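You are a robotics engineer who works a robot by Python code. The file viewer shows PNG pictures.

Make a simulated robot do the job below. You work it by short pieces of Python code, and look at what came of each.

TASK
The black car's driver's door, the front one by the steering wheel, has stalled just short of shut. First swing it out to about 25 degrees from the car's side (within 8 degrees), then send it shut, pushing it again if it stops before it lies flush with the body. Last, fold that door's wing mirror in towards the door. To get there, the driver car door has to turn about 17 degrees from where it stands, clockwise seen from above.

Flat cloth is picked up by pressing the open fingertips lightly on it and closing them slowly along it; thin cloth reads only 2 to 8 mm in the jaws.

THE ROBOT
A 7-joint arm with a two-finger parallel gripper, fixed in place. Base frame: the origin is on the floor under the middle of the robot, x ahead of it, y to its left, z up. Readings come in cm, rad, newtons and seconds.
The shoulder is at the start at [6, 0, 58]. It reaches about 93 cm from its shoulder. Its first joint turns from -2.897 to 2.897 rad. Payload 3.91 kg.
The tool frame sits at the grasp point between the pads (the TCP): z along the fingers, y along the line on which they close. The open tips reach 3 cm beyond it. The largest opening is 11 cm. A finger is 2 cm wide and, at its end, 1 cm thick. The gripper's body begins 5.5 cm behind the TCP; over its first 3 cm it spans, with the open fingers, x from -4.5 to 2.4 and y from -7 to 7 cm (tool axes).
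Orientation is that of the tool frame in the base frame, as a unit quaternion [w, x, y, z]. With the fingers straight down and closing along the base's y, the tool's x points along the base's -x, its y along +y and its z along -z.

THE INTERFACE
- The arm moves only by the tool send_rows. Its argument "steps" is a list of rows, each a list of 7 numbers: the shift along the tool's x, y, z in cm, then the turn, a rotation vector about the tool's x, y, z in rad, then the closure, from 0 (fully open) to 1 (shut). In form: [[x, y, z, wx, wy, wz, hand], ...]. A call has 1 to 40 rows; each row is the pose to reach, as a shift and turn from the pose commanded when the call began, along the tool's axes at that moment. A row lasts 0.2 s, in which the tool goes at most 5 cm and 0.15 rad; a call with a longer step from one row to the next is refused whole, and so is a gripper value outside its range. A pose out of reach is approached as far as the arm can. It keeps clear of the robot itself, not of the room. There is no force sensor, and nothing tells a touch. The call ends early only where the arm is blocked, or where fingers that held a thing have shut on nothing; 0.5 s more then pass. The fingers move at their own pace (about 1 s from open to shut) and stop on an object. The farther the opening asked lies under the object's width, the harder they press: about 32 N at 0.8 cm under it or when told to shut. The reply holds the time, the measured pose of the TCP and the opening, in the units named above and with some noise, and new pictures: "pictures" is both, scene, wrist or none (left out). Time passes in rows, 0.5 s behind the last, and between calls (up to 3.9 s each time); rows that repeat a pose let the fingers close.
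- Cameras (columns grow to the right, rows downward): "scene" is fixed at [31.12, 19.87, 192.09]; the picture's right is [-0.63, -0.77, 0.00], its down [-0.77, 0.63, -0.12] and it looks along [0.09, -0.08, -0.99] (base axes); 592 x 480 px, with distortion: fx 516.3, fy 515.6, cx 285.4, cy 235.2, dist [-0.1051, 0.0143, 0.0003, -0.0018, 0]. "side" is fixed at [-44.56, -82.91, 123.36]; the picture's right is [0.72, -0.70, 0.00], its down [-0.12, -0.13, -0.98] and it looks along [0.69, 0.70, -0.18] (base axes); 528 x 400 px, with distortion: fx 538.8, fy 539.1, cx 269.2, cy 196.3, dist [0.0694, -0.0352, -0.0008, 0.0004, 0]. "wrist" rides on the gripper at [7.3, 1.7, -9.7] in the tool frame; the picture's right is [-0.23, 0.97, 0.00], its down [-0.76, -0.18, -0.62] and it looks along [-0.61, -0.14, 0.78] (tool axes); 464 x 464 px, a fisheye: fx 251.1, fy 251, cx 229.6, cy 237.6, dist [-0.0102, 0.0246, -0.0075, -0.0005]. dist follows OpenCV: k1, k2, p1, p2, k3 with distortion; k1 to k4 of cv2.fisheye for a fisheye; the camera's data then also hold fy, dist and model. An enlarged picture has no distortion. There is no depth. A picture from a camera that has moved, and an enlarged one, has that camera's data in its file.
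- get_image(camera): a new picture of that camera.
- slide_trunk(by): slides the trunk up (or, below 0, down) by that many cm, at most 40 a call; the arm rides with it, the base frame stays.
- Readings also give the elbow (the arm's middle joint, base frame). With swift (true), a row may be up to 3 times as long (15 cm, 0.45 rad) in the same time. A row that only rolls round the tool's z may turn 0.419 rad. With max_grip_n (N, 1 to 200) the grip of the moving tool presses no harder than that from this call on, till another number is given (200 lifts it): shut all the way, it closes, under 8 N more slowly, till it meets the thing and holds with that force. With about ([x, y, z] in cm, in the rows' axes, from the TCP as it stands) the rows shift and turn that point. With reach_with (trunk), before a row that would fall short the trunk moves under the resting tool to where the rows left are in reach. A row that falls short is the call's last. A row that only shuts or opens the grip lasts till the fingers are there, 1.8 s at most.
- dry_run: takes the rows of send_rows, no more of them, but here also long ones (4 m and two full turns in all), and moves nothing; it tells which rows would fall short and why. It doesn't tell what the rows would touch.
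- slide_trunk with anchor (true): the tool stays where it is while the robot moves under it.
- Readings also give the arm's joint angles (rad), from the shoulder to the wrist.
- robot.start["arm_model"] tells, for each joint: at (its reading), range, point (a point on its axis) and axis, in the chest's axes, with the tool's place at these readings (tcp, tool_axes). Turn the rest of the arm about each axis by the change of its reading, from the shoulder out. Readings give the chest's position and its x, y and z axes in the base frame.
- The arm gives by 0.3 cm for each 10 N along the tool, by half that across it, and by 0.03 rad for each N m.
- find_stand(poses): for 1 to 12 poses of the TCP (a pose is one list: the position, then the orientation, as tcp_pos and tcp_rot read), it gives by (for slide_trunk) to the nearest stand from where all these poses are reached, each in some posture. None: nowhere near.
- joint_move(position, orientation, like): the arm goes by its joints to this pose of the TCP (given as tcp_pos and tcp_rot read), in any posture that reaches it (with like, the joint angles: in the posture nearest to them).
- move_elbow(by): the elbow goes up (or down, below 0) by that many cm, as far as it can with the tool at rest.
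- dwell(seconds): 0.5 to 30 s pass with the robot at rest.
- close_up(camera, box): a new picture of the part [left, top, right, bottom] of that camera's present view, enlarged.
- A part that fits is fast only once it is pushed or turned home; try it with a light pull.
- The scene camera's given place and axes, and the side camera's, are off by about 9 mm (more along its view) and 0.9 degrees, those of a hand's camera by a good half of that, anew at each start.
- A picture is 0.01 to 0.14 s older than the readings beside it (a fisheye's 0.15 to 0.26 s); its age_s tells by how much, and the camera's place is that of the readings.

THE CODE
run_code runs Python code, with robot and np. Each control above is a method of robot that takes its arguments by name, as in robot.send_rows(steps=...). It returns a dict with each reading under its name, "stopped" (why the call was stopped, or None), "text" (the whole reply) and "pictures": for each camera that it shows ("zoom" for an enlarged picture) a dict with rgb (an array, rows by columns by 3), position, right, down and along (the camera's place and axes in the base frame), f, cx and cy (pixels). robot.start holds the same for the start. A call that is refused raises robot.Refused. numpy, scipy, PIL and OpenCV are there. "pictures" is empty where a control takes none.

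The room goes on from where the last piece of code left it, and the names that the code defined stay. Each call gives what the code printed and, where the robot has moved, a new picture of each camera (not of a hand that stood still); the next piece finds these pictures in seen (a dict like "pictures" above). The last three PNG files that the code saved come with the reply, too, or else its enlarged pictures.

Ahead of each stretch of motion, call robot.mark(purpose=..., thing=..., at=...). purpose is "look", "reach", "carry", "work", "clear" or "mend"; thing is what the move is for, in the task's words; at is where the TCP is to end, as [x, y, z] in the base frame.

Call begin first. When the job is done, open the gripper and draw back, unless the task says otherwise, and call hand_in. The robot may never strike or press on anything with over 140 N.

Request:
begin()

```text
The code runs in /workdir/runs/start0.
clock: 0.0
tcp_pos: [44.72, -3.98, 83.0]
tcp_rot: [0.0, 0.0, 1.0, 0.0]
grip_width: 10.99
joint angles: [0.3, 0.035, 0.206, 1.401, -0.007, 1.703, -0.094]
elbow: [11.27, -0.83, 95.23]
trunk travel left (down, up): [-13.5, 5.5]
chest position: [-0.02, 0.11, 57.97]
chest axes: [[1.0, 0.0, -0.0013], [0.0, 1.0, -0.0009], [0.0013, 0.0009, 1.0]]
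at 0 s; pictures: scene, wrist, side
```

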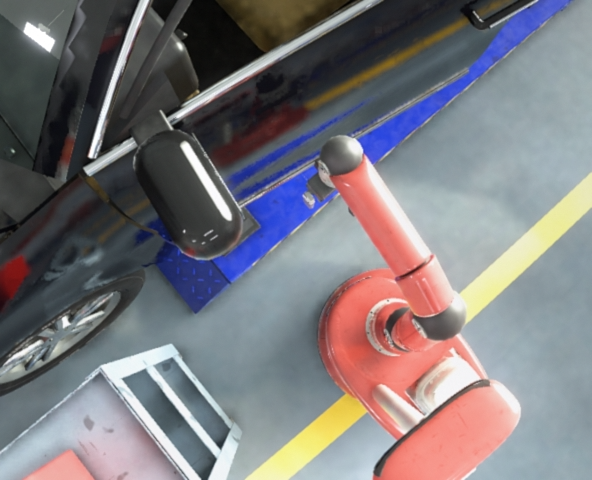

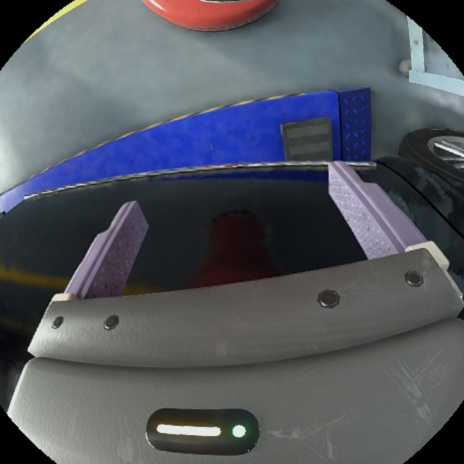

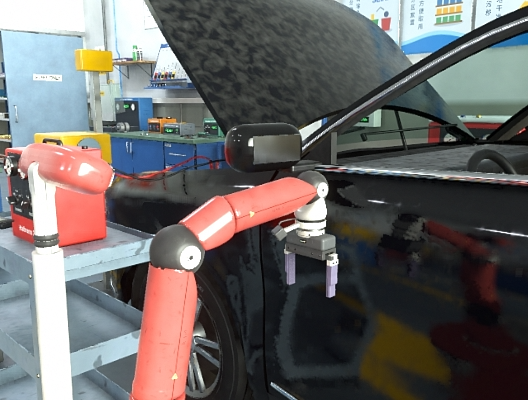

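```python
import json
s=robot.start
print({k:(v if k not in('pictures',) else list(v)) for k,v in s.items()})
for k,p in s['pictures'].items():
    print(k,{a:b for a,b in p.items() if a!='rgb'})
from PIL import Image
for k in ['scene','side']:
    im=Image.fromarray(s['pictures'][k]['rgb']); im.resize((im.width*2,im.height*2),Image.LANCZOS).save(k+'2.png')
```

```text
{'stopped': None, 'text': 'clock: 0.0\ntcp_pos: [44.72, -3.98, 83.0]\ntcp_rot: [0.0, 0.0, 1.0, 0.0]\ngrip_width: 10.99\njoint angles: [0.3, 0.035, 0.206, 1.401, -0.007, 1.703, -0.094]\nelbow: [11.27, -0.83, 95.23]\ntrunk travel left (down, up): [-13.5, 5.5]\nchest position: [-0.02, 0.11, 57.97]\nchest axes: [[1.0, 0.0, -0.0013], [0.0, 1.0, -0.0009], [0.0013, 0.0009, 1.0]]', 'clock': 0.0, 'tcp_pos': [44.72, -3.98, 83.0], 'tcp_rot': [0.0, 0.0, 1.0, 0.0], 'grip_width': 10.99, 'joint angles': [0.3, 0.035, 0.206, 1.401, -0.007, 1.703, -0.094], 'elbow': [11.27, -0.83, 95.23], 'trunk travel left (down, up)': [-13.5, 5.5], 'chest position': [-0.02, 0.11, 57.97], 'chest axes': [[1.0, 0.0, -0.0013], [0.0, 1.0, -0.0009], [0.0013, 0.0009, 1.0]], 'pictures': ['scene', 'wrist', 'side'], 'arm_model': {'at': [0.2995, 0.0356, 0.2063, 1.40237, -0.00716, 1.70431, -0.09425], 'range': [[-2.86234, 2.86234], [-1.46608, 2.05949], [-2.56563, 2.56563], [0.03491, 2.56563], [-2.86234, 2.86234], [-2.00713, 2.00713], [-3.00197, 3.00197]], 'point': [[5.95, -0.04, -16.72], [5.93, -0.05, 0.03], [6.29, -0.18, 11.26], [10.93, -0.83, 37.32], [21.33, -1.85, 42.57], [44.52, -4.05, 45.73], [44.53, -4.04, 38.73]], 'axis': [[0.0013, 0.0009, -1.0], [0.2951, 0.9555, 0.0012], [0.0327, -0.0114, 0.9994], [0.0932, 0.9956, 0.0083], [0.9865, -0.0935, 0.1344], [0.0942, 0.9956, 0.0011], [0.0015, 0.001, -1.0]], 'slides': [False, False, False, False, False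, False, False], 'tcp': [44.55, -4.03, 25.23], 'tool_axes': [[-1.0, 0.0001, -0.0015], [0.0001, 1.0, 0.001], [0.0015, 0.001, -1.0]]}}
scene {'position': array([ 31.12,  19.87, 192.09]), 'right': array([-0.6338, -0.7735,  0.    ]), 'down': array([-0.7679,  0.6292, -0.1198]), 'along': array([ 0.0927, -0.076 , -0.9928]), 'f': 516.3, 'cx': 285.4, 'cy': 235.2, 'fy': 515.6, 'dist': array([-0.1051,  0.0143,  0.0003, -0.0018,  0.    ]), 'model': 'radial', 'age_s': 0.095}
wrist {'position': array([37.37, -2.29, 92.87]), 'right': array([ 2.270e-01,  9.739e-01, -6.000e-04]), 'down': array([ 0.7619, -0.1772,  0.6228]), 'along': array([ 0.6065, -0.1419, -0.7823]), 'f': 251.1, 'cx': 229.6, 'cy': 237.6, 'fy': 251.0, 'dist': array([-0.0102,  0.0246, -0.0075, -0.0005]), 'model': 'fisheye', 'age_s': 0.194}
side {'position': array([-44.56, -82.91, 123.36]), 'right': array([ 0.7158, -0.6983,  0.    ]), 'down': array([-0.1228, -0.1259, -0.9844]), 'along': array([ 0.6875,  0.7046, -0.1759]), 'f': 538.8, 'cx': 269.2, 'cy': 196.3, 'fy': 539.1, 'dist': array([ 0.0694, -0.0352, -0.0008,  0.0004,  0.    ]), 'model': 'radial', 'age_s': 0.104}
at 0 s; pictures: scene2.png, side2.png
```

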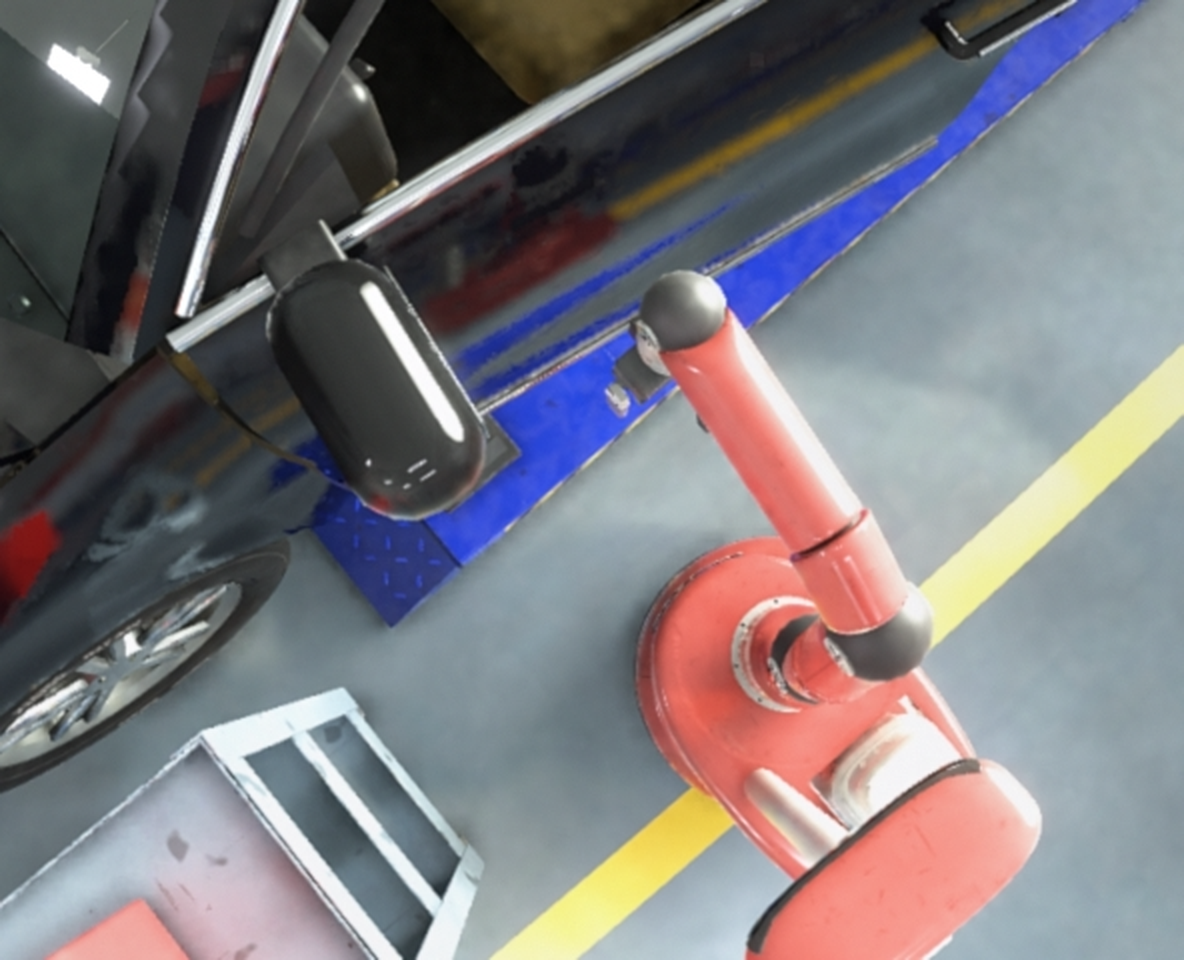

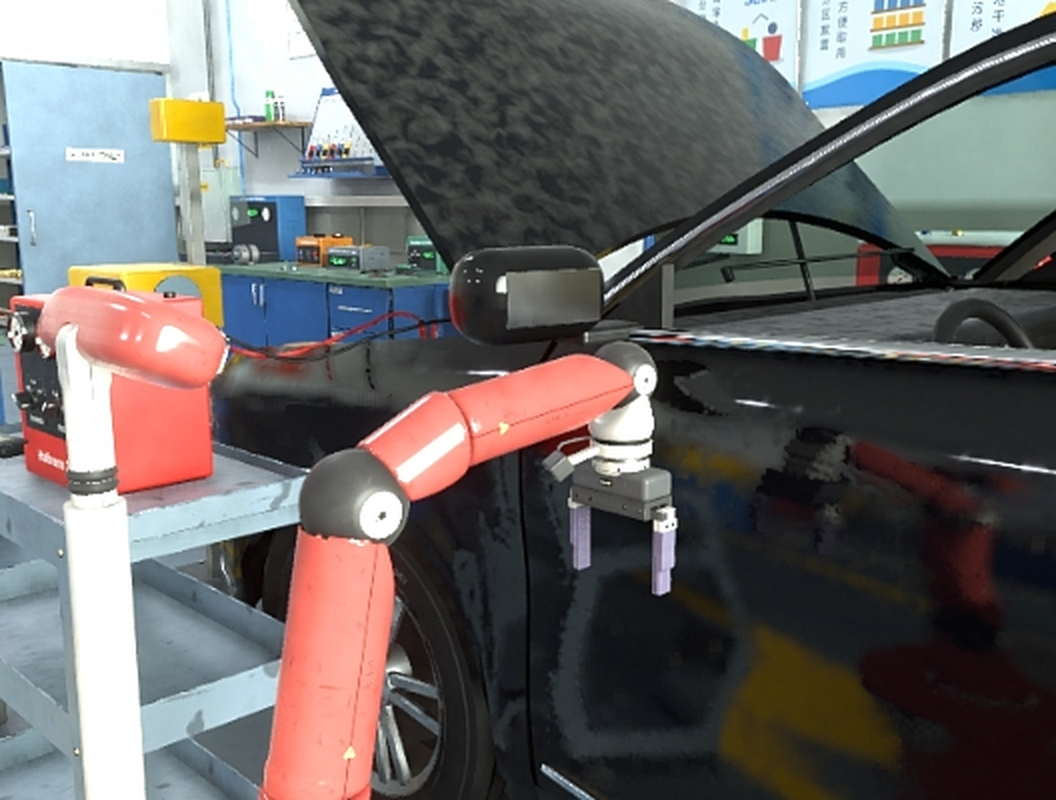

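```python
import cv2
def ray(p,u,v):
    K=np.array([[p['f'],0,p['cx']],[0,p.get('fy',p['f']),p['cy']],[0,0,1.]])
    pt=np.array([[[u,v]]],float)
    d=p.get('dist')
    if d is None: x=((u-p['cx'])/K[0,0],(v-p['cy'])/K[1,1])
    elif p.get('model')=='fisheye': x=cv2.fisheye.undistortPoints(pt,K,np.array(d,float))[0,0]
    else: x=cv2.undistortPointsIter(pt,K,np.array(d,float),None,None,(3,100,1e-9))[0,0]
    r=np.array(p['right'])*x[0]+np.array(p['down'])*x[1]+np.array(p['along'])
    return np.array(p['position'],float), r/np.linalg.norm(r)
def proj(p,P):
    P=np.atleast_2d(np.array(P,float))-p['position']
    c=np.stack([P@p['right'],P@p['down'],P@p['along']],1)
    K=np.array([[p['f'],0,p['cx']],[0,p.get('fy',p['f']),p['cy']],[0,0,1.]])
    d=p.get('dist')
    if d is None: return (c[:,:2]/c[:,2:])*[K[0,0],K[1,1]]+K[:2,2]
    if p.get('model')=='fisheye':
        r=np.hypot(c[:,0],c[:,1]); th=np.arctan2(r,c[:,2])
        td=th*(1+d[0]*th**2+d[1]*th**4+d[2]*th**6+d[3]*th**8)
        return (c[:,:2]/r[:,None]*td[:,None])*[K[0,0],K[1,1]]+K[:2,2]
    return cv2.projectPoints(c,np.zeros(3),np.zeros(3),K,np.array(d,float))[0][:,0]
def tri(*rs):
    A=np.zeros((3,3));b=np.zeros(3)
    for o,d in rs:
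        M=np.eye(3)-np.outer(d,d);A+=M;b+=M@o
    P=np.linalg.solve(A,b)
    return P,[round(float(np.linalg.norm(np.cross(P-o,d))),2) for o,d in rs]
def atz(r,z):
    o,d=r; return o+d*(z-o[2])/d[2]
Z={}
def cu(name,cam,box):
    r=robot.close_up(camera=cam,box=box); p=r['pictures']['zoom']; Z[name]=p
    Image.fromarray(p['rgb']).save(name+'.png'); print(name,p['rgb'].shape,{a:b for a,b in p.items() if a!='rgb'})
    return p
cu('h','scene',[432,0,592,120]); cu('m','scene',[60,90,260,280]); cu('ms','side',[210,90,370,210])
S0=robot.start['pictures']
```

```text
h (483, 592, 3) {'position': array([ 31.12,  19.87, 192.09]), 'right': array([-0.6338, -0.7735,  0.    ]), 'down': array([-0.7679,  0.6292, -0.1198]), 'along': array([ 0.0927, -0.076 , -0.9928]), 'f': 1704.7, 'cx': -492.1, 'cy': 850.3, 'age_s': 0.095}
m (483, 592, 3) {'position': array([ 31.12,  19.87, 192.09]), 'right': array([-0.6338, -0.7735,  0.    ]), 'down': array([-0.7679,  0.6292, -0.1198]), 'along': array([ 0.0927, -0.076 , -0.9928]), 'f': 1275.9, 'cx': 613.4, 'cy': 369.5, 'age_s': 0.095}
ms (399, 528, 3) {'position': array([-44.56, -82.91, 123.36]), 'right': array([ 0.7158, -0.6983,  0.    ]), 'down': array([-0.1228, -0.1259, -0.9844]), 'along': array([ 0.6875,  0.7046, -0.1759]), 'f': 1781.3, 'cx': 195.4, 'cy': 352.0, 'age_s': 0.104}
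at 0 s; pictures: h.png, m.png, ms.png
```

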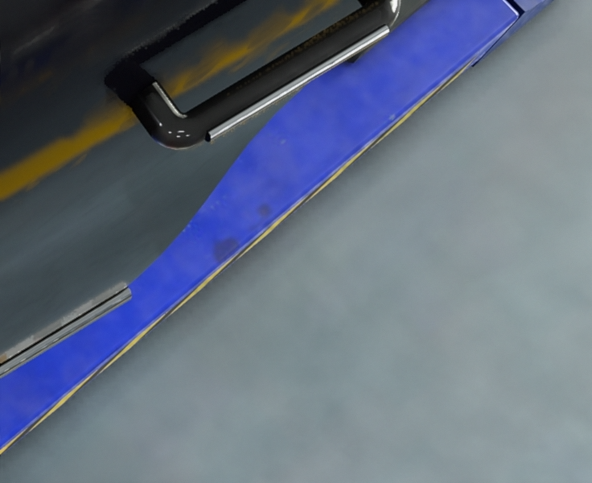

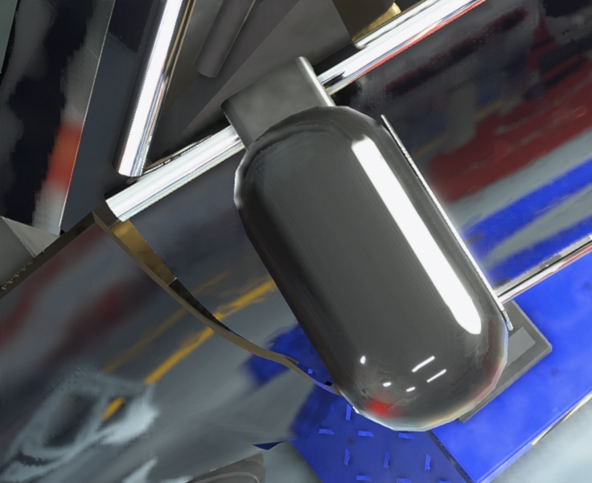

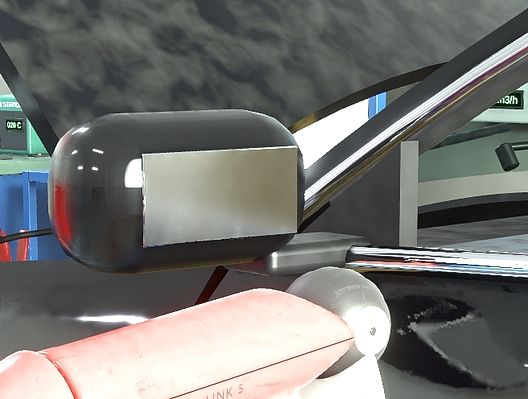

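```python
sc,sd=S0['scene'],S0['side']
print('glass inner top',tri(ray(Z['m'],383,117),ray(Z['ms'],297,148)))
print('glass outer top',tri(ray(Z['m'],511,328),ray(Z['ms'],143,154)))
def plane_of(r1,r2):
    n=np.cross(r1[1],r2[1]); return r1[0],n/np.linalg.norm(n)
def hit(r,pl):
    o,d=r; return o+d*((pl[0]-o)@pl[1])/(d@pl[1])
pl=plane_of(ray(sd,330,168.5),ray(sd,527,180))
for uv in [(85,170),(130,144),(172,119),(270,61),(372,2)]:
    print(uv,hit(ray(sc,*uv),pl))
for z in [85,90,95,100]:
    print(z,[atz(ray(Z['h'],*uv),z).round(1) for uv in [(130,85),(180,130),(385,15),(210,137),(387,32)]])
print('floor line',[atz(ray(sc,*uv),0).round(1) for uv in [(262,479),(350,408),(470,298),(591,188)]])
print('lift',[atz(ray(sc,*uv),5).round(1) for uv in [(231,282),(380,160),(570,5)]])
cu('sd_door','side',[264,130,528,400]);cu('top','scene',[200,0,460,200]); cu('fr','scene',[0,120,200,330])
```

```text
glass inner top (array([ 60.63717255,  14.39288391, 114.12823896]), [0.82, 0.82])
glass outer top (array([ 45.25365722,  16.39270181, 114.32588053]), [1.16, 1.16])
(85, 170) [ 71.01012263  33.25117689 103.74951046]
(130, 144) [ 69.33826946  24.09584095 104.35089785]
(172, 119) [ 67.9654303   15.55352208 104.88826637]
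(270, 61) [ 64.93742463  -4.34188418 106.11831242]
(372, 2) [ 61.82905866 -25.46240101 107.41063106]
85 [array([ 54.6, -53.2,  85. ]), array([ 50.1, -53.6,  85. ]), array([ 47.5, -69.8,  85. ]), array([ 48.5, -54.9,  85. ]), array([ 46.5, -69.1,  85. ])]
90 [array([ 53.5, -49.8,  90. ]), array([ 49.2, -50.2,  90. ]), array([ 46.7, -65.6,  90. ]), array([ 47.7, -51.4,  90. ]), array([ 45.8, -64.9,  90. ])]
95 [array([ 52.4, -46.4,  95. ]), array([ 48.4, -46.8,  95. ]), array([ 46. , -61.4,  95. ]), array([ 46.9, -47.9,  95. ]), array([ 45.1, -60.8,  95. ])]
100 [array([ 51.3, -43. , 100. ]), array([ 47.5, -43.4, 100. ]), array([ 45.2, -57.3, 100. ]), array([ 46.1, -44.4, 100. ]), array([ 44.4, -56.6, 100. ])]
floor line [array([-14.6,  68.2,   0. ]), array([-15.1,  27.2,   0. ]), array([-13.3, -33.4,   0. ]), array([ -13. , -100.4,    0. ])]
lift [array([47.9, 31.6,  5. ]), array([ 48.1, -39.8,   5. ]), array([  48.2, -145.5,    5. ])]
sd_door (399, 528, 3) {'position': array([-44.56, -82.91, 123.36]), 'right': array([ 0.7158, -0.6983,  0.    ]), 'down': array([-0.1228, -0.1259, -0.9844]), 'along': array([ 0.6875,  0.7046, -0.1759]), 'f': 802.1, 'cx': 126.3, 'cy': 98.4, 'age_s': 0.104}
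top (483, 592, 3) {'position': array([ 31.12,  19.87, 192.09]), 'right': array([-0.6338, -0.7735,  0.    ]), 'down': array([-0.7679,  0.6292, -0.1198]), 'along': array([ 0.0927, -0.076 , -0.9928]), 'f': 1136.6, 'cx': 192.2, 'cy': 549.2, 'age_s': 0.095}
fr (483, 592, 3) {'position': array([ 31.12,  19.87, 192.09]), 'right': array([-0.6338, -0.7735,  0.    ]), 'down': array([-0.7679,  0.6292, -0.1198]), 'along': array([ 0.0927, -0.076 , -0.9928]), 'f': 1143.3, 'cx': 718.1, 'cy': 265.0, 'age_s': 0.095}
at 0 s; pictures: sd_door.png, top.png, fr.png
```

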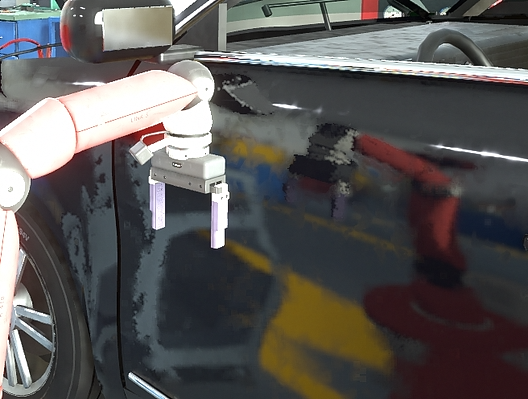

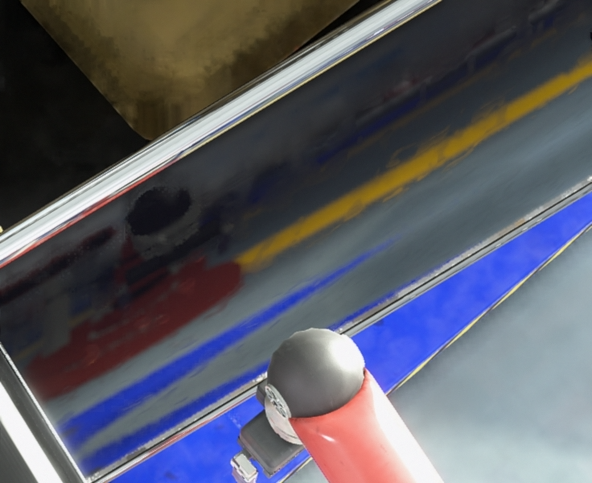

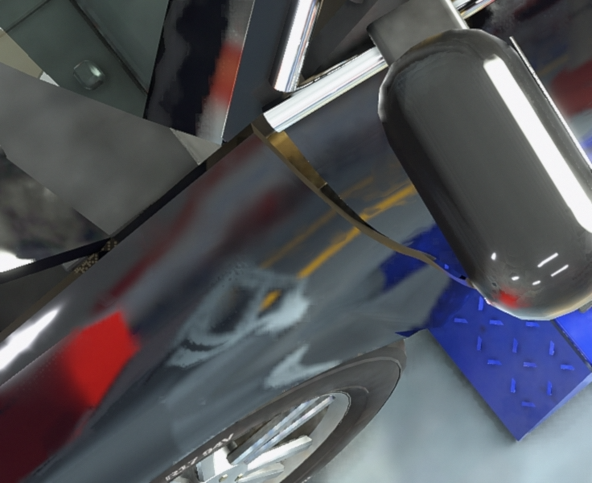

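```python
for z in [80,85,90,95,100]:
    print(z,[proj(sd,atz(ray(Z['h'],*uv),z)).round(0) for uv in [(110,80),(165,140)]])
cu('sd_edge','side',[448,180,528,320]); cu('h2','scene',[452,0,552,50]); cu('sd_front','side',[220,160,330,400])
p=Z['sd_edge']; im=(255*(p['rgb']/255.)**0.5).astype(np.uint8); Image.fromarray(im).save('sd_edge.png')
```

```text
80 [array([[575., 349.]]), array([[564., 360.]])]
85 [array([[554., 318.]]), array([[543., 327.]])]
90 [array([[534., 288.]]), array([[522., 295.]])]
95 [array([[514., 258.]]), array([[502., 264.]])]
100 [array([[494., 229.]]), array([[482., 233.]])]
sd_edge (399, 528, 3) {'position': array([-44.56, -82.91, 123.36]), 'right': array([ 0.7158, -0.6983,  0.    ]), 'down': array([-0.1228, -0.1259, -0.9844]), 'along': array([ 0.6875,  0.7046, -0.1759]), 'f': 1552.3, 'cx': -249.2, 'cy': 46.3, 'age_s': 0.104}
h2 (483, 592, 3) {'position': array([ 31.12,  19.87, 192.09]), 'right': array([-0.6338, -0.7735,  0.    ]), 'down': array([-0.7679,  0.6292, -0.1198]), 'along': array([ 0.0927, -0.076 , -0.9928]), 'f': 2753.7, 'cx': -914.2, 'cy': 1413.7, 'age_s': 0.095}
sd_front (399, 528, 3) {'position': array([-44.56, -82.91, 123.36]), 'right': array([ 0.7158, -0.6983,  0.    ]), 'down': array([-0.1228, -0.1259, -0.9844]), 'along': array([ 0.6875,  0.7046, -0.1759]), 'f': 902.8, 'cx': 254.2, 'cy': 60.7, 'age_s': 0.104}
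at 0 s; pictures: h2.png, sd_front.png, sd_edge.png
```

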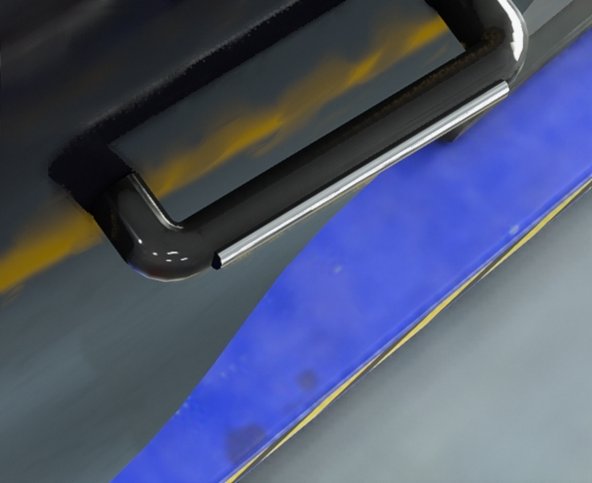

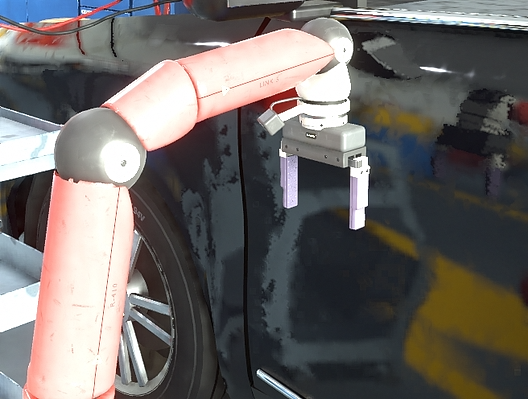

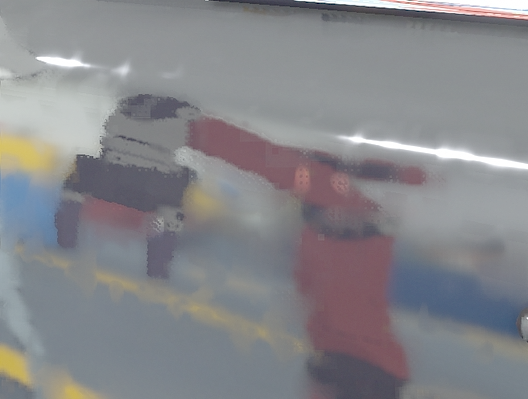

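```python
cu('sd_edge2','side',[478,270,528,320])
print('corner',tri(ray(Z['h2'],135,262),ray(Z['sd_edge'],521,325)))
# door front seam
print('seam top',tri(ray(Z['fr'],262,128),ray(Z['sd_front'],270,18)))
from scipy.spatial.transform import Rotation as Rot, Slerp
from scipy.optimize import least_squares
AM=robot.start['arm_model']
def fk(q,chest=np.array([0,0.1,58.]),full=False):
    Rm=np.eye(3);t=np.zeros(3);pts=[]
    for i in range(7):
        a=np.array(AM['axis'][i]);a=a/np.linalg.norm(a);p=np.array(AM['point'][i])
        pts.append(Rm@p+t+chest)
        Ri=Rot.from_rotvec(a*(q[i]-AM['at'][i])).as_matrix()
        t=t+Rm@(p-Ri@p);Rm=Rm@Ri
    P=Rm@np.array(AM['tcp'])+t+chest; Rt=Rm@np.array(AM['tool_axes']).T
    return (P,Rt,pts) if full else (P,Rt)
rng=np.array(AM['range'])
def ik(P,Rt,q0,chest=np.array([0,0.1,58.])):
    q0=np.clip(q0,rng[:,0]+1e-3,rng[:,1]-1e-3)
    def f(q):
        p,r=fk(q,chest); return np.r_[(p-P),30*Rot.from_matrix(r@Rt.T).as_rotvec(),0.1*(q-q0)]
    s=least_squares(f,q0,bounds=(rng[:,0],rng[:,1])); return s.x,np.linalg.norm(s.fun[:6])
def tool(yaw,pitch=0,cam='right'):
    y,p=np.radians([yaw,pitch])
    z=np.array([np.cos(y)*np.cos(p),np.sin(y)*np.cos(p),-np.sin(p)])
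    r=np.array([np.sin(y),-np.cos(y),0])
    x={'right':r,'left':-r,'up':np.cross(r,z),'down':-np.cross(r,z)}[cam]
    return np.stack([x,np.cross(z,x),z],1)
H=np.array([65,33,0.])
def swing(P,d,H=H): # d>0 opens
    return H+Rot.from_euler('z',-d,degrees=True).apply(np.array(P)-H)
G=np.array([48.3,-56,89.5])
q=np.array(robot.start['joint angles'])
for cam in ['right','left']:
  for rel in [0,-10,-20]:
    qq=q.copy()
    for d in [0,8,17,8,0,-8.5]:
        qq,e=ik(swing(G,d),tool(-8.5-d+rel,0,cam),qq); print(cam,rel,d,swing(G,d).round(1),qq.round(2),round(e,2),fk(qq,full=True)[2][3].round(0))
```

```text
sd_edge2 (399, 528, 3) {'position': array([-44.56, -82.91, 123.36]), 'right': array([ 0.7158, -0.6983,  0.    ]), 'down': array([-0.1228, -0.1259, -0.9844]), 'along': array([ 0.6875,  0.7046, -0.1759]), 'f': 4344.8, 'cx': -1595.6, 'cy': -586.3, 'age_s': 0.104}
corner (array([ 50.56736016, -50.5092253 ,  89.55988482]), [1.32, 1.32])
seam top (array([ 72.247457  ,  33.84184782, 101.66506861]), [0.86, 0.86])
right 0 0 [ 48.3 -56.   89.5] [ 1.12  0.55 -0.09  1.09 -1.49 -1.06 -0.08] 0.0 [ 15. -21.  88.]
right 0 8 [ 36.1 -52.8  89.5] [ 1.23  0.27 -0.16  1.52 -1.42 -1.11 -0.24] 0.0 [ 10. -13.  93.]
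right 0 17 [ 23.  -47.2  89.5] [ 1.34  0.01 -0.27  1.84 -1.45 -1.18 -0.3 ] 0.0 [ 6. -4. 95.]
right 0 8 [ 36.1 -52.8  89.5] [ 1.22  0.27 -0.17  1.52 -1.42 -1.11 -0.24] 0.0 [ 10. -13.  93.]
right 0 0 [ 48.3 -56.   89.5] [ 1.1   0.55 -0.13  1.09 -1.47 -1.07 -0.08] 0.0 [ 16. -20.  88.]
right 0 -8.5 [ 61.6 -57.5  89.5] [ 1.    1.04 -0.19  0.21 -1.59 -1.04  0.37] 1.74 [ 24. -29.  74.]
right -10 0 [ 48.3 -56.   89.5] [ 1.1   0.45 -0.06  1.24 -1.43 -0.84 -0.17] 0.0 [ 15. -18.  90.]
right -10 8 [ 36.1 -52.8  89.5] [ 1.19  0.19 -0.13  1.62 -1.35 -0.89 -0.31] 0.0 [  9. -10.  94.]
right -10 17 [ 23.  -47.2  89.5] [ 1.3  -0.07 -0.24  1.93 -1.38 -0.95 -0.36] 0.0 [ 5. -1. 96.]
right -10 8 [ 36.1 -52.8  89.5] [ 1.18  0.19 -0.14  1.62 -1.34 -0.89 -0.31] 0.0 [  9. -10.  94.]
right -10 0 [ 48.3 -56.   89.5] [ 1.07  0.45 -0.1   1.24 -1.42 -0.85 -0.17] 0.0 [ 15. -18.  90.]
right -10 -8.5 [ 61.6 -57.5  89.5] [ 0.94  0.9  -0.2   0.46 -1.6  -0.88  0.29] 0.0 [ 24. -26.  78.]
right -20 0 [ 48.3 -56.   89.5] [ 1.07  0.38 -0.03  1.35 -1.33 -0.61 -0.28] 0.0 [ 14. -15.  91.]
right -20 8 [ 36.1 -52.8  89.5] [ 1.15  0.13 -0.11  1.7  -1.21 -0.67 -0.43] 0.0 [ 9. -8. 95.]
right -20 17 [ 23.  -47.2  89.5] [ 1.25 -0.14 -0.21  2.   -1.25 -0.71 -0.45] 0.0 [ 5.  1. 96.]
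right -20 8 [ 36.1 -52.8  89.5] [ 1.14  0.13 -0.11  1.7  -1.21 -0.67 -0.43] 0.0 [ 9. -8. 95.]
right -20 0 [ 48.3 -56.   89.5] [ 1.04  0.38 -0.06  1.35 -1.32 -0.62 -0.28] 0.0 [ 15. -15.  91.]
right -20 -8.5 [ 61.6 -57.5  89.5] [ 0.88  0.75 -0.15  0.75 -1.57 -0.65  0.13] 0.0 [ 23. -22.  83.]
left 0 0 [ 48.3 -56.   89.5] [ 1.28  0.55  0.18  1.09  1.52  0.97 -0.08] 0.0 [ 13. -22.  88.]
left 0 8 [ 36.1 -52.8  89.5] [ 1.43  0.27  0.11  1.52  1.66  1.05 -0.25] 0.0 [  8. -13.  93.]
left 0 17 [ 23.  -47.2  89.5] [ 1.58  0.01 -0.03  1.84  1.69  1.18 -0.3 ] 0.0 [ 6. -4. 95.]
left 0 8 [ 36.1 -52.8  89.5] [ 1.41  0.27  0.07  1.52  1.67  1.06 -0.25] 0.0 [  8. -13.  93.]
left 0 0 [ 48.3 -56.   89.5] [ 1.23  0.55  0.09  1.09  1.57  1.   -0.08] 0.0 [ 14. -21.  88.]
left 0 -8.5 [ 61.6 -57.5  89.5] [1.02 1.03 0.   0.21 1.38 1.02 0.38] 1.74 [ 24. -29.  74.]
left -10 0 [ 48.3 -56.   89.5] [ 1.15  0.45  0.01  1.24  1.68  0.82 -0.17] 0.0 [ 14. -18.  90.]
left -10 8 [ 36.1 -52.8  89.5] [ 1.25  0.19 -0.06  1.62  1.79  0.88 -0.32] 0.0 [  9. -10.  94.]
left -10 17 [ 23.  -47.2  89.5] [ 1.36 -0.07 -0.18  1.93  1.77  0.95 -0.35] 0.0 [ 5. -1. 96.]
left -10 8 [ 36.1 -52.8  89.5] [ 1.24  0.19 -0.08  1.62  1.79  0.88 -0.31] 0.0 [  9. -10.  94.]
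left -10 0 [ 48.3 -56.   89.5] [ 1.11  0.45 -0.04  1.24  1.7   0.83 -0.17] 0.0 [ 15. -18.  90.]
left -10 -8.5 [ 61.6 -57.5  89.5] [ 0.95  0.9  -0.15  0.45  1.5   0.87  0.29] 0.0 [ 24. -26.  78.]
left -20 0 [ 48.3 -56.   89.5] [ 0.99  0.39 -0.14  1.35  1.84  0.65 -0.27] 0.0 [ 15. -15.  91.]
left -20 8 [ 36.1 -52.8  89.5] [ 1.06  0.13 -0.21  1.7   1.93  0.68 -0.42] 0.0 [ 9. -8. 95.]
left -20 17 [ 23.  -47.2  89.5] [ 1.15 -0.15 -0.3   2.    1.89  0.69 -0.46] 0.0 [ 4.  1. 96.]
left -20 8 [ 36.1 -52.8  89.5] [ 1.06  0.13 -0.21  1.7   1.93  0.68 -0.42] 0.0 [ 9. -8. 95.]
left -20 0 [ 48.3 -56.   89.5] [ 0.98  0.39 -0.15  1.35  1.84  0.65 -0.27] 0.0 [ 15. -15.  91.]
left -20 -8.5 [ 61.6 -57.5  89.5] [ 0.86  0.75 -0.22  0.75  1.62  0.67  0.13] 0.0 [ 24. -22.  83.]
at 0 s; pictures: sd_edge2.png
```

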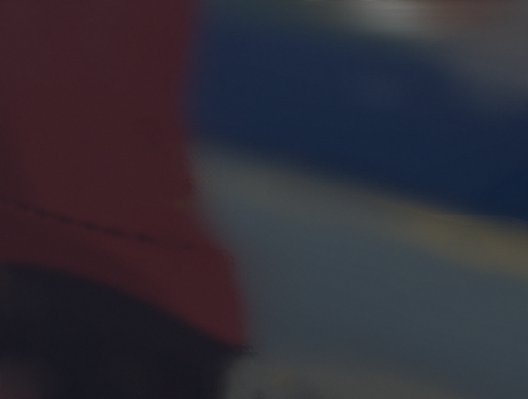

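```python
def q2R(q): return Rot.from_quat([q[1],q[2],q[3],q[0]]).as_matrix()
def R2q(Rm):
    q=Rot.from_matrix(Rm).as_quat(); return [q[3],q[0],q[1],q[2]]
CMD=[np.array(robot.start['tcp_pos'],float),q2R(robot.start['tcp_rot']),0.0]
LAST=robot.start
def rows_of(poses):
    P0,R0,_=CMD
    return [[*map(float,R0.T@(P-P0)),*map(float,Rot.from_matrix(R0.T@Rm).as_rotvec()),float(h)] for P,Rm,h in poses]
def ease(n,a=0.25):
    t=np.arange(1,n+1)/n; v=1/(1-a)
    return np.where(t<a,v*t*t/(2*a),np.where(t>1-a,1-v*(1-t)**2/(2*a),v*(t-a/2)))
def line(P1,R1,h1,start=None,v=4.0,w=0.13,n=None):
    P0,R0,h0=start or CMD
    rv=Rot.from_matrix(R0.T@R1).as_rotvec()
    n=n or max(2,int(np.ceil(max(np.linalg.norm(P1-P0)/v,np.linalg.norm(rv)/w)/0.75)))
    return [(P0+(P1-P0)*s,R0@Rot.from_rotvec(rv*s).as_matrix(),h0+(h1-h0)*s) for s in ease(n)]
def go(poses,**kw):
    global CMD,LAST
    r=robot.send_rows(steps=rows_of(poses),**kw); LAST=r
    CMD=[np.array(poses[-1][0],float),poses[-1][1],poses[-1][2]]
    print(r['text']); print('err',(np.array(r['tcp_pos'])-CMD[0]).round(2),Rot.from_matrix(q2R(r['tcp_rot'])@CMD[1].T).as_rotvec().round(3),'stopped',r['stopped'])
    if r['stopped']: CMD=[np.array(r['tcp_pos'],float),q2R(r['tcp_rot']),CMD[2]]
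    return r
def dry(poses):
    print(robot.dry_run(steps=rows_of(poses))['text'])
Rg=tool(-8.5-14)
Ppre=G-13*Rg[:,2]
path=line(Ppre,Rg,0.3)
print(Ppre,len(path)); dry(path)
qq=q.copy()
for P,Rm,h in path[::3]:
    qq,e=ik(P,Rm,qq); print(P.round(0),(P+Rm@[7.3,1.7,-9.7]).round(0),(P+Rm@[0,0,-20.5]).round(0),qq.round(2))
```

```text
[ 36.28956608 -51.02511538  89.5       ] 20
every row is in reach
[45. -4. 83.] [37. -3. 93.] [ 45.  -4. 104.] [ 0.3   0.04  0.2   1.41 -0.02  1.69 -0.11]
[44. -9. 84.] [35. -7. 92.] [ 42.  -6. 104.] [ 0.34 -0.03  0.16  1.47 -0.12  1.57 -0.28]
[ 42. -18.  85.] [ 32. -15.  91.] [ 36. -11. 103.] [ 0.39 -0.16  0.04  1.63 -0.23  1.24 -0.61]
[ 41. -28.  86.] [ 29. -26.  90.] [ 29. -17. 100.] [ 0.39 -0.24 -0.18  1.77 -0.21  0.8  -1.  ]
[ 39. -37.  88.] [ 27. -36.  89.] [ 24. -26.  96.] [-0.08 -0.3  -0.81  1.84 -0.06  0.39 -1.52]
[ 37. -46.  89.] [ 25. -48.  88.] [ 19. -37.  92.] [-0.68 -0.66 -1.28  1.77 -0.29  0.18 -1.83]
[ 36. -51.  89.] [ 25. -54.  88.] [ 17. -43.  90.] [-0.84 -0.92 -1.29  1.65 -0.41  0.2  -2.04]
at 0 s; pictures: scene, wrist, side
```

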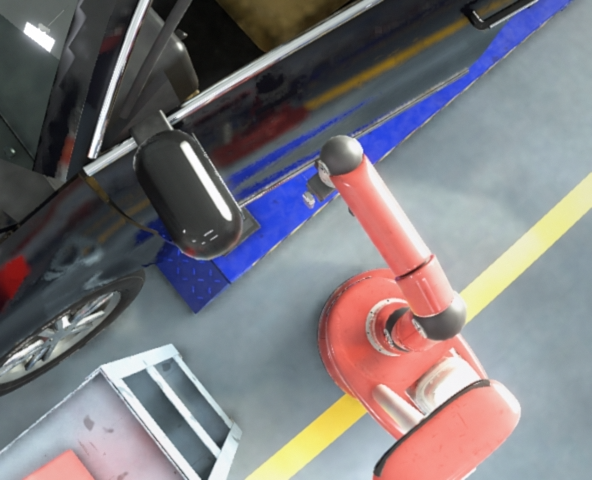

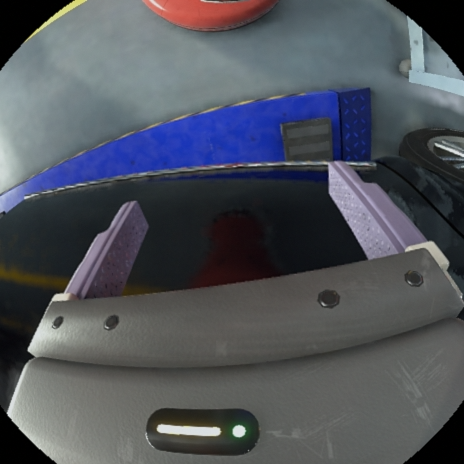

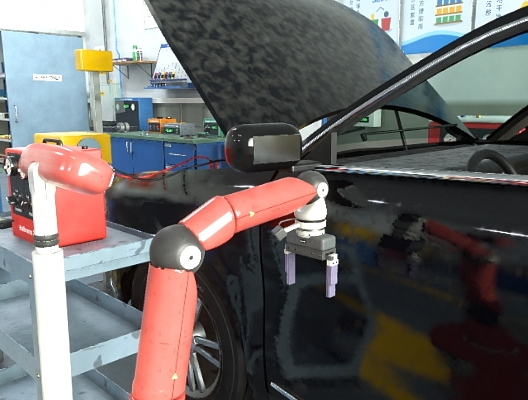

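```python
qt,e=ik(Ppre,Rg,np.array([1.2,0.15,-0.08,1.7,-1.35,-0.85,-0.3])); print(qt.round(2),e)
def doorx(y): return 53.5+(y+50)*np.tan(np.radians(8.5))
for s in np.linspace(0,1,11):
    P,Rm,pts=fk(q+(qt-q)*s,full=True); tips=[P+Rm@[a,b,3] for a in(-1,1) for b in (-6.5,6.5)]
    print(P.round(1),Rm[:,2].round(2),pts[3].round(0),pts[5].round(0),'clear',round(min(doorx(t[1])-t[0] for t in tips),1))
```

```text
[ 1.23  0.18 -0.09  1.64 -1.38 -0.96 -0.3 ] 7.93406441311575e-05
[44.6 -4.  83.3] [ 0.  0. -1.] [11. -1. 95.] [ 44.  -4. 104.] clear 13.8
[ 48.5 -12.6  82.7] [ 0.2  -0.18 -0.96] [11. -2. 95.] [ 44.  -9. 102.] clear 8.8
[ 50.7 -21.6  83.4] [ 0.33 -0.38 -0.86] [12. -2. 95.] [ 44. -14. 101.] clear 4.5
[ 51.2 -30.2  85.1] [ 0.43 -0.56 -0.71] [12. -3. 95.] [ 42. -19. 100.] clear 1.8
[ 50.6 -37.7  87.5] [ 0.49 -0.7  -0.52] [12. -4. 95.] [ 41. -23.  98.] clear 0.8
[ 49.1 -43.6  89.9] [ 0.54 -0.77 -0.33] [12. -5. 95.] [ 38. -28.  97.] clear 1.1
[ 47.1 -47.8  91.9] [ 0.6  -0.78 -0.17] [11. -6. 95.] [ 35. -32.  95.] clear 2.3
[ 44.9 -50.5  93. ] [ 0.68 -0.73 -0.04] [11. -7. 95.] [ 31. -35.  94.] clear 4.2
[ 42.5 -51.8  93. ] [ 0.76 -0.65  0.03] [10. -8. 95.] [ 27. -39.  92.] clear 6.7
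[ 39.7 -52.   91.7] [ 0.85 -0.53  0.04] [10. -9. 94.] [ 22. -41.  91.] clear 9.9
[ 36.3 -51.   89.5] [ 0.92 -0.38  0.  ] [  9. -10.  94.] [ 17. -43.  89.] clear 13.9
at 0 s; pictures: none, as the robot has not moved
```

```python
path=[]
Pa,Ra=fk(q)
for s in ease(24):
    P,Rm=fk(q+(qt-q)*s); P=P+(1-s)*(CMD[0]-Pa)+np.array([-9,0,0])*np.sin(np.pi*s)
    P[2]=83+6.5*s
    path.append((P,Rot.from_matrix(Rm).as_matrix(),0.3*s))
path[-1]=(Ppre,Rg,0.3)
qq=q.copy()
for i,(P,Rm,h) in enumerate(path):
    qq,e=ik(P,Rm,qq)
    if i%4==3: print(P.round(0),qq.round(2),round(min(doorx(t[1])-t[0] for t in [P+Rm@[a,b,3] for a in(-1,1) for b in (-6.5,6.5)]),1))
d=robot.dry_run(steps=rows_of(path))['text'];print(d)
if 'every row is in reach' in d:
    robot.mark(purpose='reach',thing="driver's door handle",at=[float(v) for v in Ppre])
    go(path)
```

```text
[ 46. -10.  83.] [ 0.36 -0.    0.15  1.45 -0.1   1.52 -0.13] 11.8
[ 44. -28.  85.] [ 0.51 -0.09 -0.02  1.64 -0.32  0.92 -0.25] 9.0
[ 40. -44.  86.] [ 0.67 -0.06 -0.2   1.82 -0.52  0.18 -0.4 ] 10.0
[ 38. -51.  88.] [ 0.63  0.07 -0.53  1.82 -0.89 -0.46 -0.36] 11.6
[ 37. -52.  89.] [ 0.76  0.18 -0.58  1.7  -1.19 -0.9  -0.32] 12.9
[ 36. -51.  90.] [ 0.8   0.2  -0.6   1.64 -1.31 -1.05 -0.28] 13.9
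every row is in reach
Traceback (most recent call last):
  File "code8", line 16, in <module>
    go(path)
    ~~^^^^^^
  File "code6", line 20, in go
    r=robot.send_rows(steps=rows_of(poses),**kw); LAST=r
Refused: row 7 steps farther than a row can; nothing moved
at 0 s; pictures: scene, wrist, side
```

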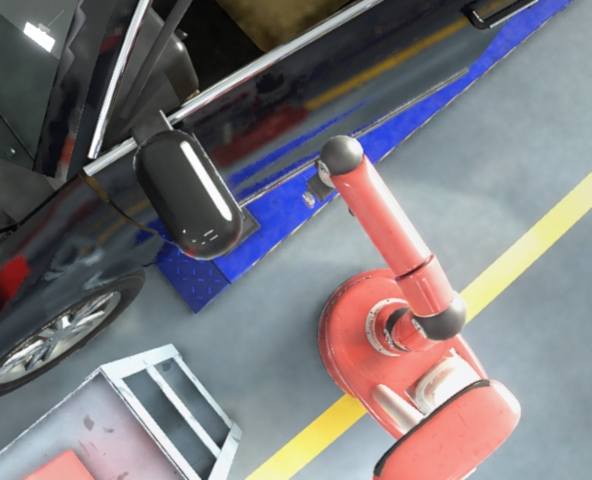

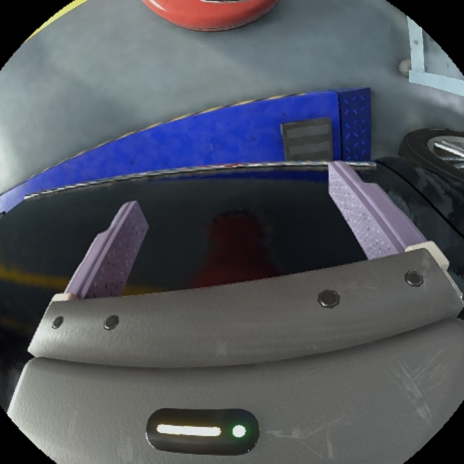

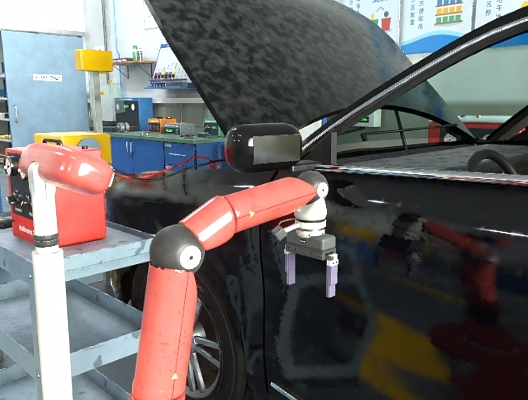

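```python
def resample(poses,v=4.0,w=0.12,a=0.2,start=None):
    ps=[tuple(start or CMD)]+list(poses)
    c=[0]
    for A,B in zip(ps,ps[1:]):
        c.append(c[-1]+max(np.linalg.norm(B[0]-A[0])/v,Rot.from_matrix(A[1].T@B[1]).magnitude()/w,1e-6))
    c=np.array(c); n=max(2,int(np.ceil(c[-1]/(1-a)))); t=np.clip(ease(n,a)*c[-1],0,c[-1])
    sl=Slerp(c,Rot.from_matrix(np.array([p[1] for p in ps])))
    Ps=np.array([p[0] for p in ps]);hs=[p[2] for p in ps]
    return [(np.array([np.interp(x,c,Ps[:,k]) for k in range(3)]),sl(x).as_matrix(),float(np.interp(x,c,hs))) for x in t]
p2=resample(path);print(len(p2))
robot.mark(purpose='reach',thing="driver's door handle",at=[float(v) for v in Ppre])
r=go(p2)
```

```text
25
clock: 6.3
tcp_pos: [36.31, -50.98, 89.76]
tcp_rot: [-0.393, 0.393, -0.588, 0.588]
grip_width: 7.69
joint angles: [0.661, 0.222, -0.775, 1.644, -1.288, -1.082, -0.262]
elbow: [12.62, -8.62, 93.7]
joints allow a turn about the tool's z of: [3.142, -2.793]
trunk travel left (down, up): [-13.5, 5.5]
chest position: [0.09, -0.09, 57.95]
chest axes: [[1.0, 0.0, -0.0006], [0.0, 1.0, 0.001], [0.0006, -0.001, 1.0]]
err [0.02 0.05 0.26] [-0.  0.  0.] stopped None
at 6 s; pictures: scene, wrist, side
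```

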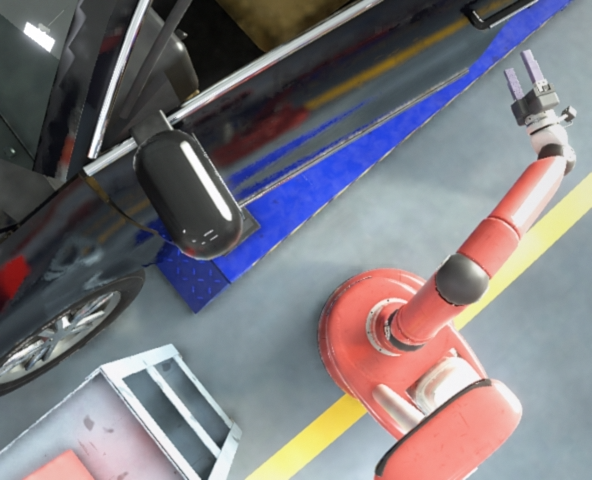

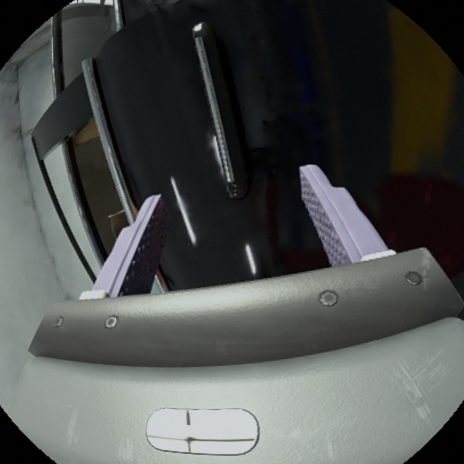

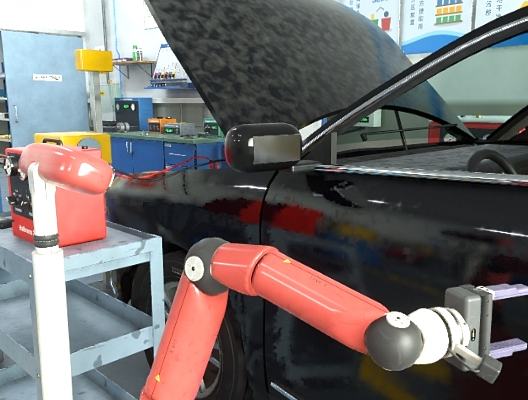

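```python
S1=dict(seen)
def bright(name,g=0.55):
    Image.fromarray((255*(Z[name]['rgb']/255.)**g).astype(np.uint8)).save(name+'.png')
cu('wh','wrist',[120,10,320,210]);bright('wh')
p=cu('sf','scene',[460,0,590,110])
P0,R0=np.array(LAST['tcp_pos']),q2R(LAST['tcp_rot'])
im=p['rgb'].copy()
for a in(-1,1):
  for b in (-3.85,3.85,-4.85,4.85):
    u=proj(p,P0+R0@[a,b,3])[0];print(a,b,u.round(0));cv2.circle(im,tuple(int(round(x)) for x in u),2,(0,255,0),-1)
Image.fromarray(im).save('sf.png')
cu('wd','wrist',[0,0,260,300]);bright('wd')
```

```text
wh (464, 464, 3) {'position': array([ 24.46, -54.07,  88.07]), 'right': array([ 0.0872,  0.208 , -0.9743]), 'down': array([-0.2833,  0.9427,  0.1759]), 'along': array([0.9551, 0.2607, 0.1411]), 'f': 358.9, 'cx': 256.3, 'cy': 503.4, 'age_s': 0.167}
sf (483, 592, 3) {'position': array([ 31.12,  19.87, 192.09]), 'right': array([-0.6338, -0.7735,  0.    ]), 'down': array([-0.7679,  0.6292, -0.1198]), 'along': array([ 0.0927, -0.076 , -0.9928]), 'f': 2014.8, 'cx': -688.1, 'cy': 981.9, 'age_s': 0.101}
-1 -3.85 [275. 220.]
-1 3.85 [209. 288.]
-1 -4.85 [284. 210.]
-1 4.85 [201. 297.]
1 -3.85 [311. 209.]
1 3.85 [243. 279.]
1 -4.85 [321. 199.]
1 4.85 [235. 287.]
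wd (464, 464, 3) {'position': array([ 24.46, -54.07,  88.07]), 'right': array([ 0.0872,  0.208 , -0.9743]), 'down': array([-0.2833,  0.9427,  0.1759]), 'along': array([0.9551, 0.2607, 0.1411]), 'f': 185.2, 'cx': 396.9, 'cy': 396.9, 'age_s': 0.167}
at 6 s; pictures: wh.png, sf.png, wd.png
```

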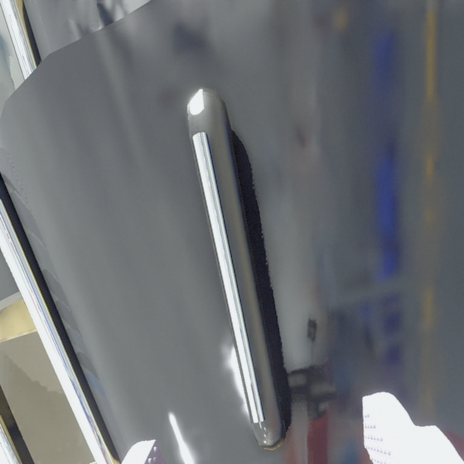

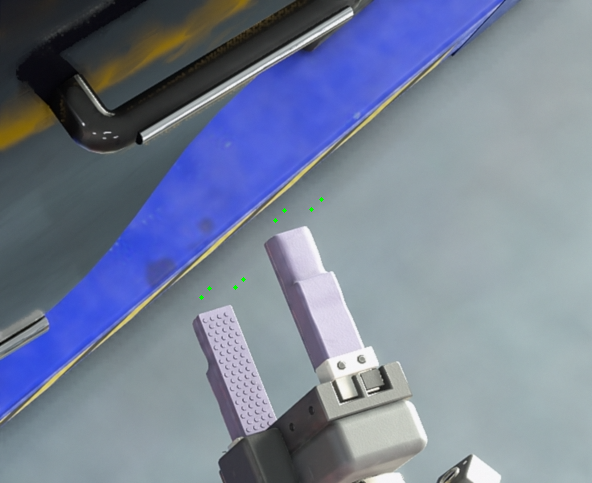

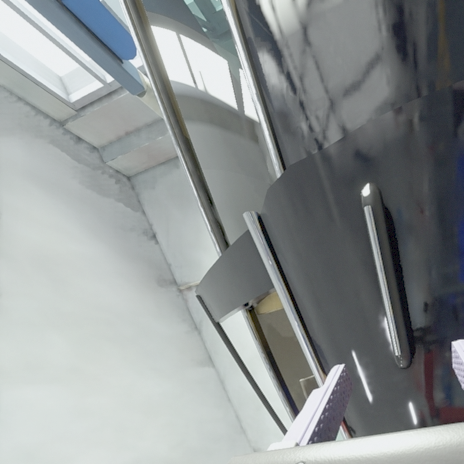

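```python
COR={'scene':[],'side':[]}
COR['scene']+=[(Z['sf'],P0+R0@[-1,3.85,3],(197,315)),(Z['sf'],P0+R0@[1,3.85,3],(231,305)),(Z['sf'],P0+R0@[0,-4.85,3],(290,230))]
# wrist ball at the start
COR['scene']+=[(sc,np.array([44.7,-3.98,103.5]),(341.5,155))]
COR['side']+=[(Z['sd_front'],np.array([44.72,-9.98,80]),(356,228)),(Z['sd_front'],np.array([44.72,2.02,80]),(290.5,207))]
def adj(p,x):
    Rm=Rot.from_rotvec(x[3:]).as_matrix(); o=dict(p)
    o['position']=np.array(p['position'])+x[:3]
    for k in('right','down','along'): o[k]=Rm@np.array(p[k])
    return o
X={}
def calib(cam):
    def f(x):
        return np.r_[np.concatenate([(proj(adj(p,x),P)[0]-uv)/p['f']/0.0015 for p,P,uv in COR[cam]]),x[:3]/0.7,x[3:]/0.01]
    s=least_squares(f,np.zeros(6));X[cam]=s.x;print(cam,s.x.round(4),f(np.zeros(6))[:-6].round(1),s.fun[:-6].round(1))
calib('scene');calib('side')
A=lambda p:adj(p,X['scene']);B=lambda p:adj(p,X['side'])
e1=tri(ray(A(Z['sf']),141,138),ray(Z['wh'],257,421));e2=tri(ray(A(Z['sf']),352,12),ray(Z['wh'],199,133));print(e1,e2)
print('glass',tri(ray(A(Z['m']),383,117),ray(B(Z['ms']),297,148)),tri(ray(A(Z['m']),511,328),ray(B(Z['ms']),143,154)))
p=cu('sdf','side',[408,260,528,390]);im=p['rgb'].copy()
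for a in(-1,1):
  for b in (-3.85,3.85):
    u=proj(B(p),P0+R0@[a,b,3])[0];print(a,b,u.round(0));cv2.circle(im,tuple(int(round(x)) for x in u),2,(0,255,0),-1)
Image.fromarray(im).save('sdf.png')
p=cu('wf','wrist',[120,100,360,300]);im=p['rgb'].copy()
for a in(-1,1):
  for b in (-3.85,3.85):
    u=proj(p,P0+R0@[a,b,3])[0];print(a,b,u.round(0));cv2.circle(im,tuple(int(round(x)) for x in u),2,(0,255,0),-1)
Image.fromarray(im).save('wf.png')
```

```text
scene [ 0.055   0.8526  0.6987 -0.012  -0.0028  0.0031] [ 4.  -8.8  4.  -8.8  4.2 -8.4 -0.7 -4.4] [ 0.3 -0.6  0.1 -0.4  0.2  0.4 -0.8  0.5]
side [-0.1111  0.0973 -0.0694  0.001   0.0022  0.0028] [-3.3  1.3 -3.   0.8] [-0.1  0.2  0.1 -0.2]
(array([ 48.54112427, -52.86356734,  90.29347671]), [0.19, 0.19]) (array([ 46.64290027, -67.21907905,  89.99237272]), [0.26, 0.26])
glass (array([ 60.87152039,  14.7035723 , 114.0427428 ]), [0.3, 0.3]) (array([ 45.34098218,  16.62008521, 114.19958223]), [0.7, 0.7])
sdf (399, 528, 3) {'position': array([-44.56, -82.91, 123.36]), 'right': array([ 0.7158, -0.6983,  0.    ]), 'down': array([-0.1228, -0.1259, -0.9844]), 'along': array([ 0.6875,  0.7046, -0.1759]), 'f': 1672.4, 'cx': -309.3, 'cy': -195.1, 'age_s': 0.11}
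-1 -3.85 [445.  95.]
-1 3.85 [434. 236.]
1 -3.85 [477. 108.]
1 3.85 [464. 252.]
wf (464, 464, 3) {'position': array([ 24.46, -54.07,  88.07]), 'right': array([ 0.0872,  0.208 , -0.9743]), 'down': array([-0.2833,  0.9427,  0.1759]), 'along': array([0.9551, 0.2607, 0.1411]), 'f': 396.0, 'cx': 207.8, 'cy': 311.4, 'age_s': 0.167}
-1 -3.85 [121. 297.]
-1 3.85 [315. 260.]
1 -3.85 [101. 255.]
1 3.85 [312. 211.]
at 6 s; pictures: sdf.png, wf.png
```

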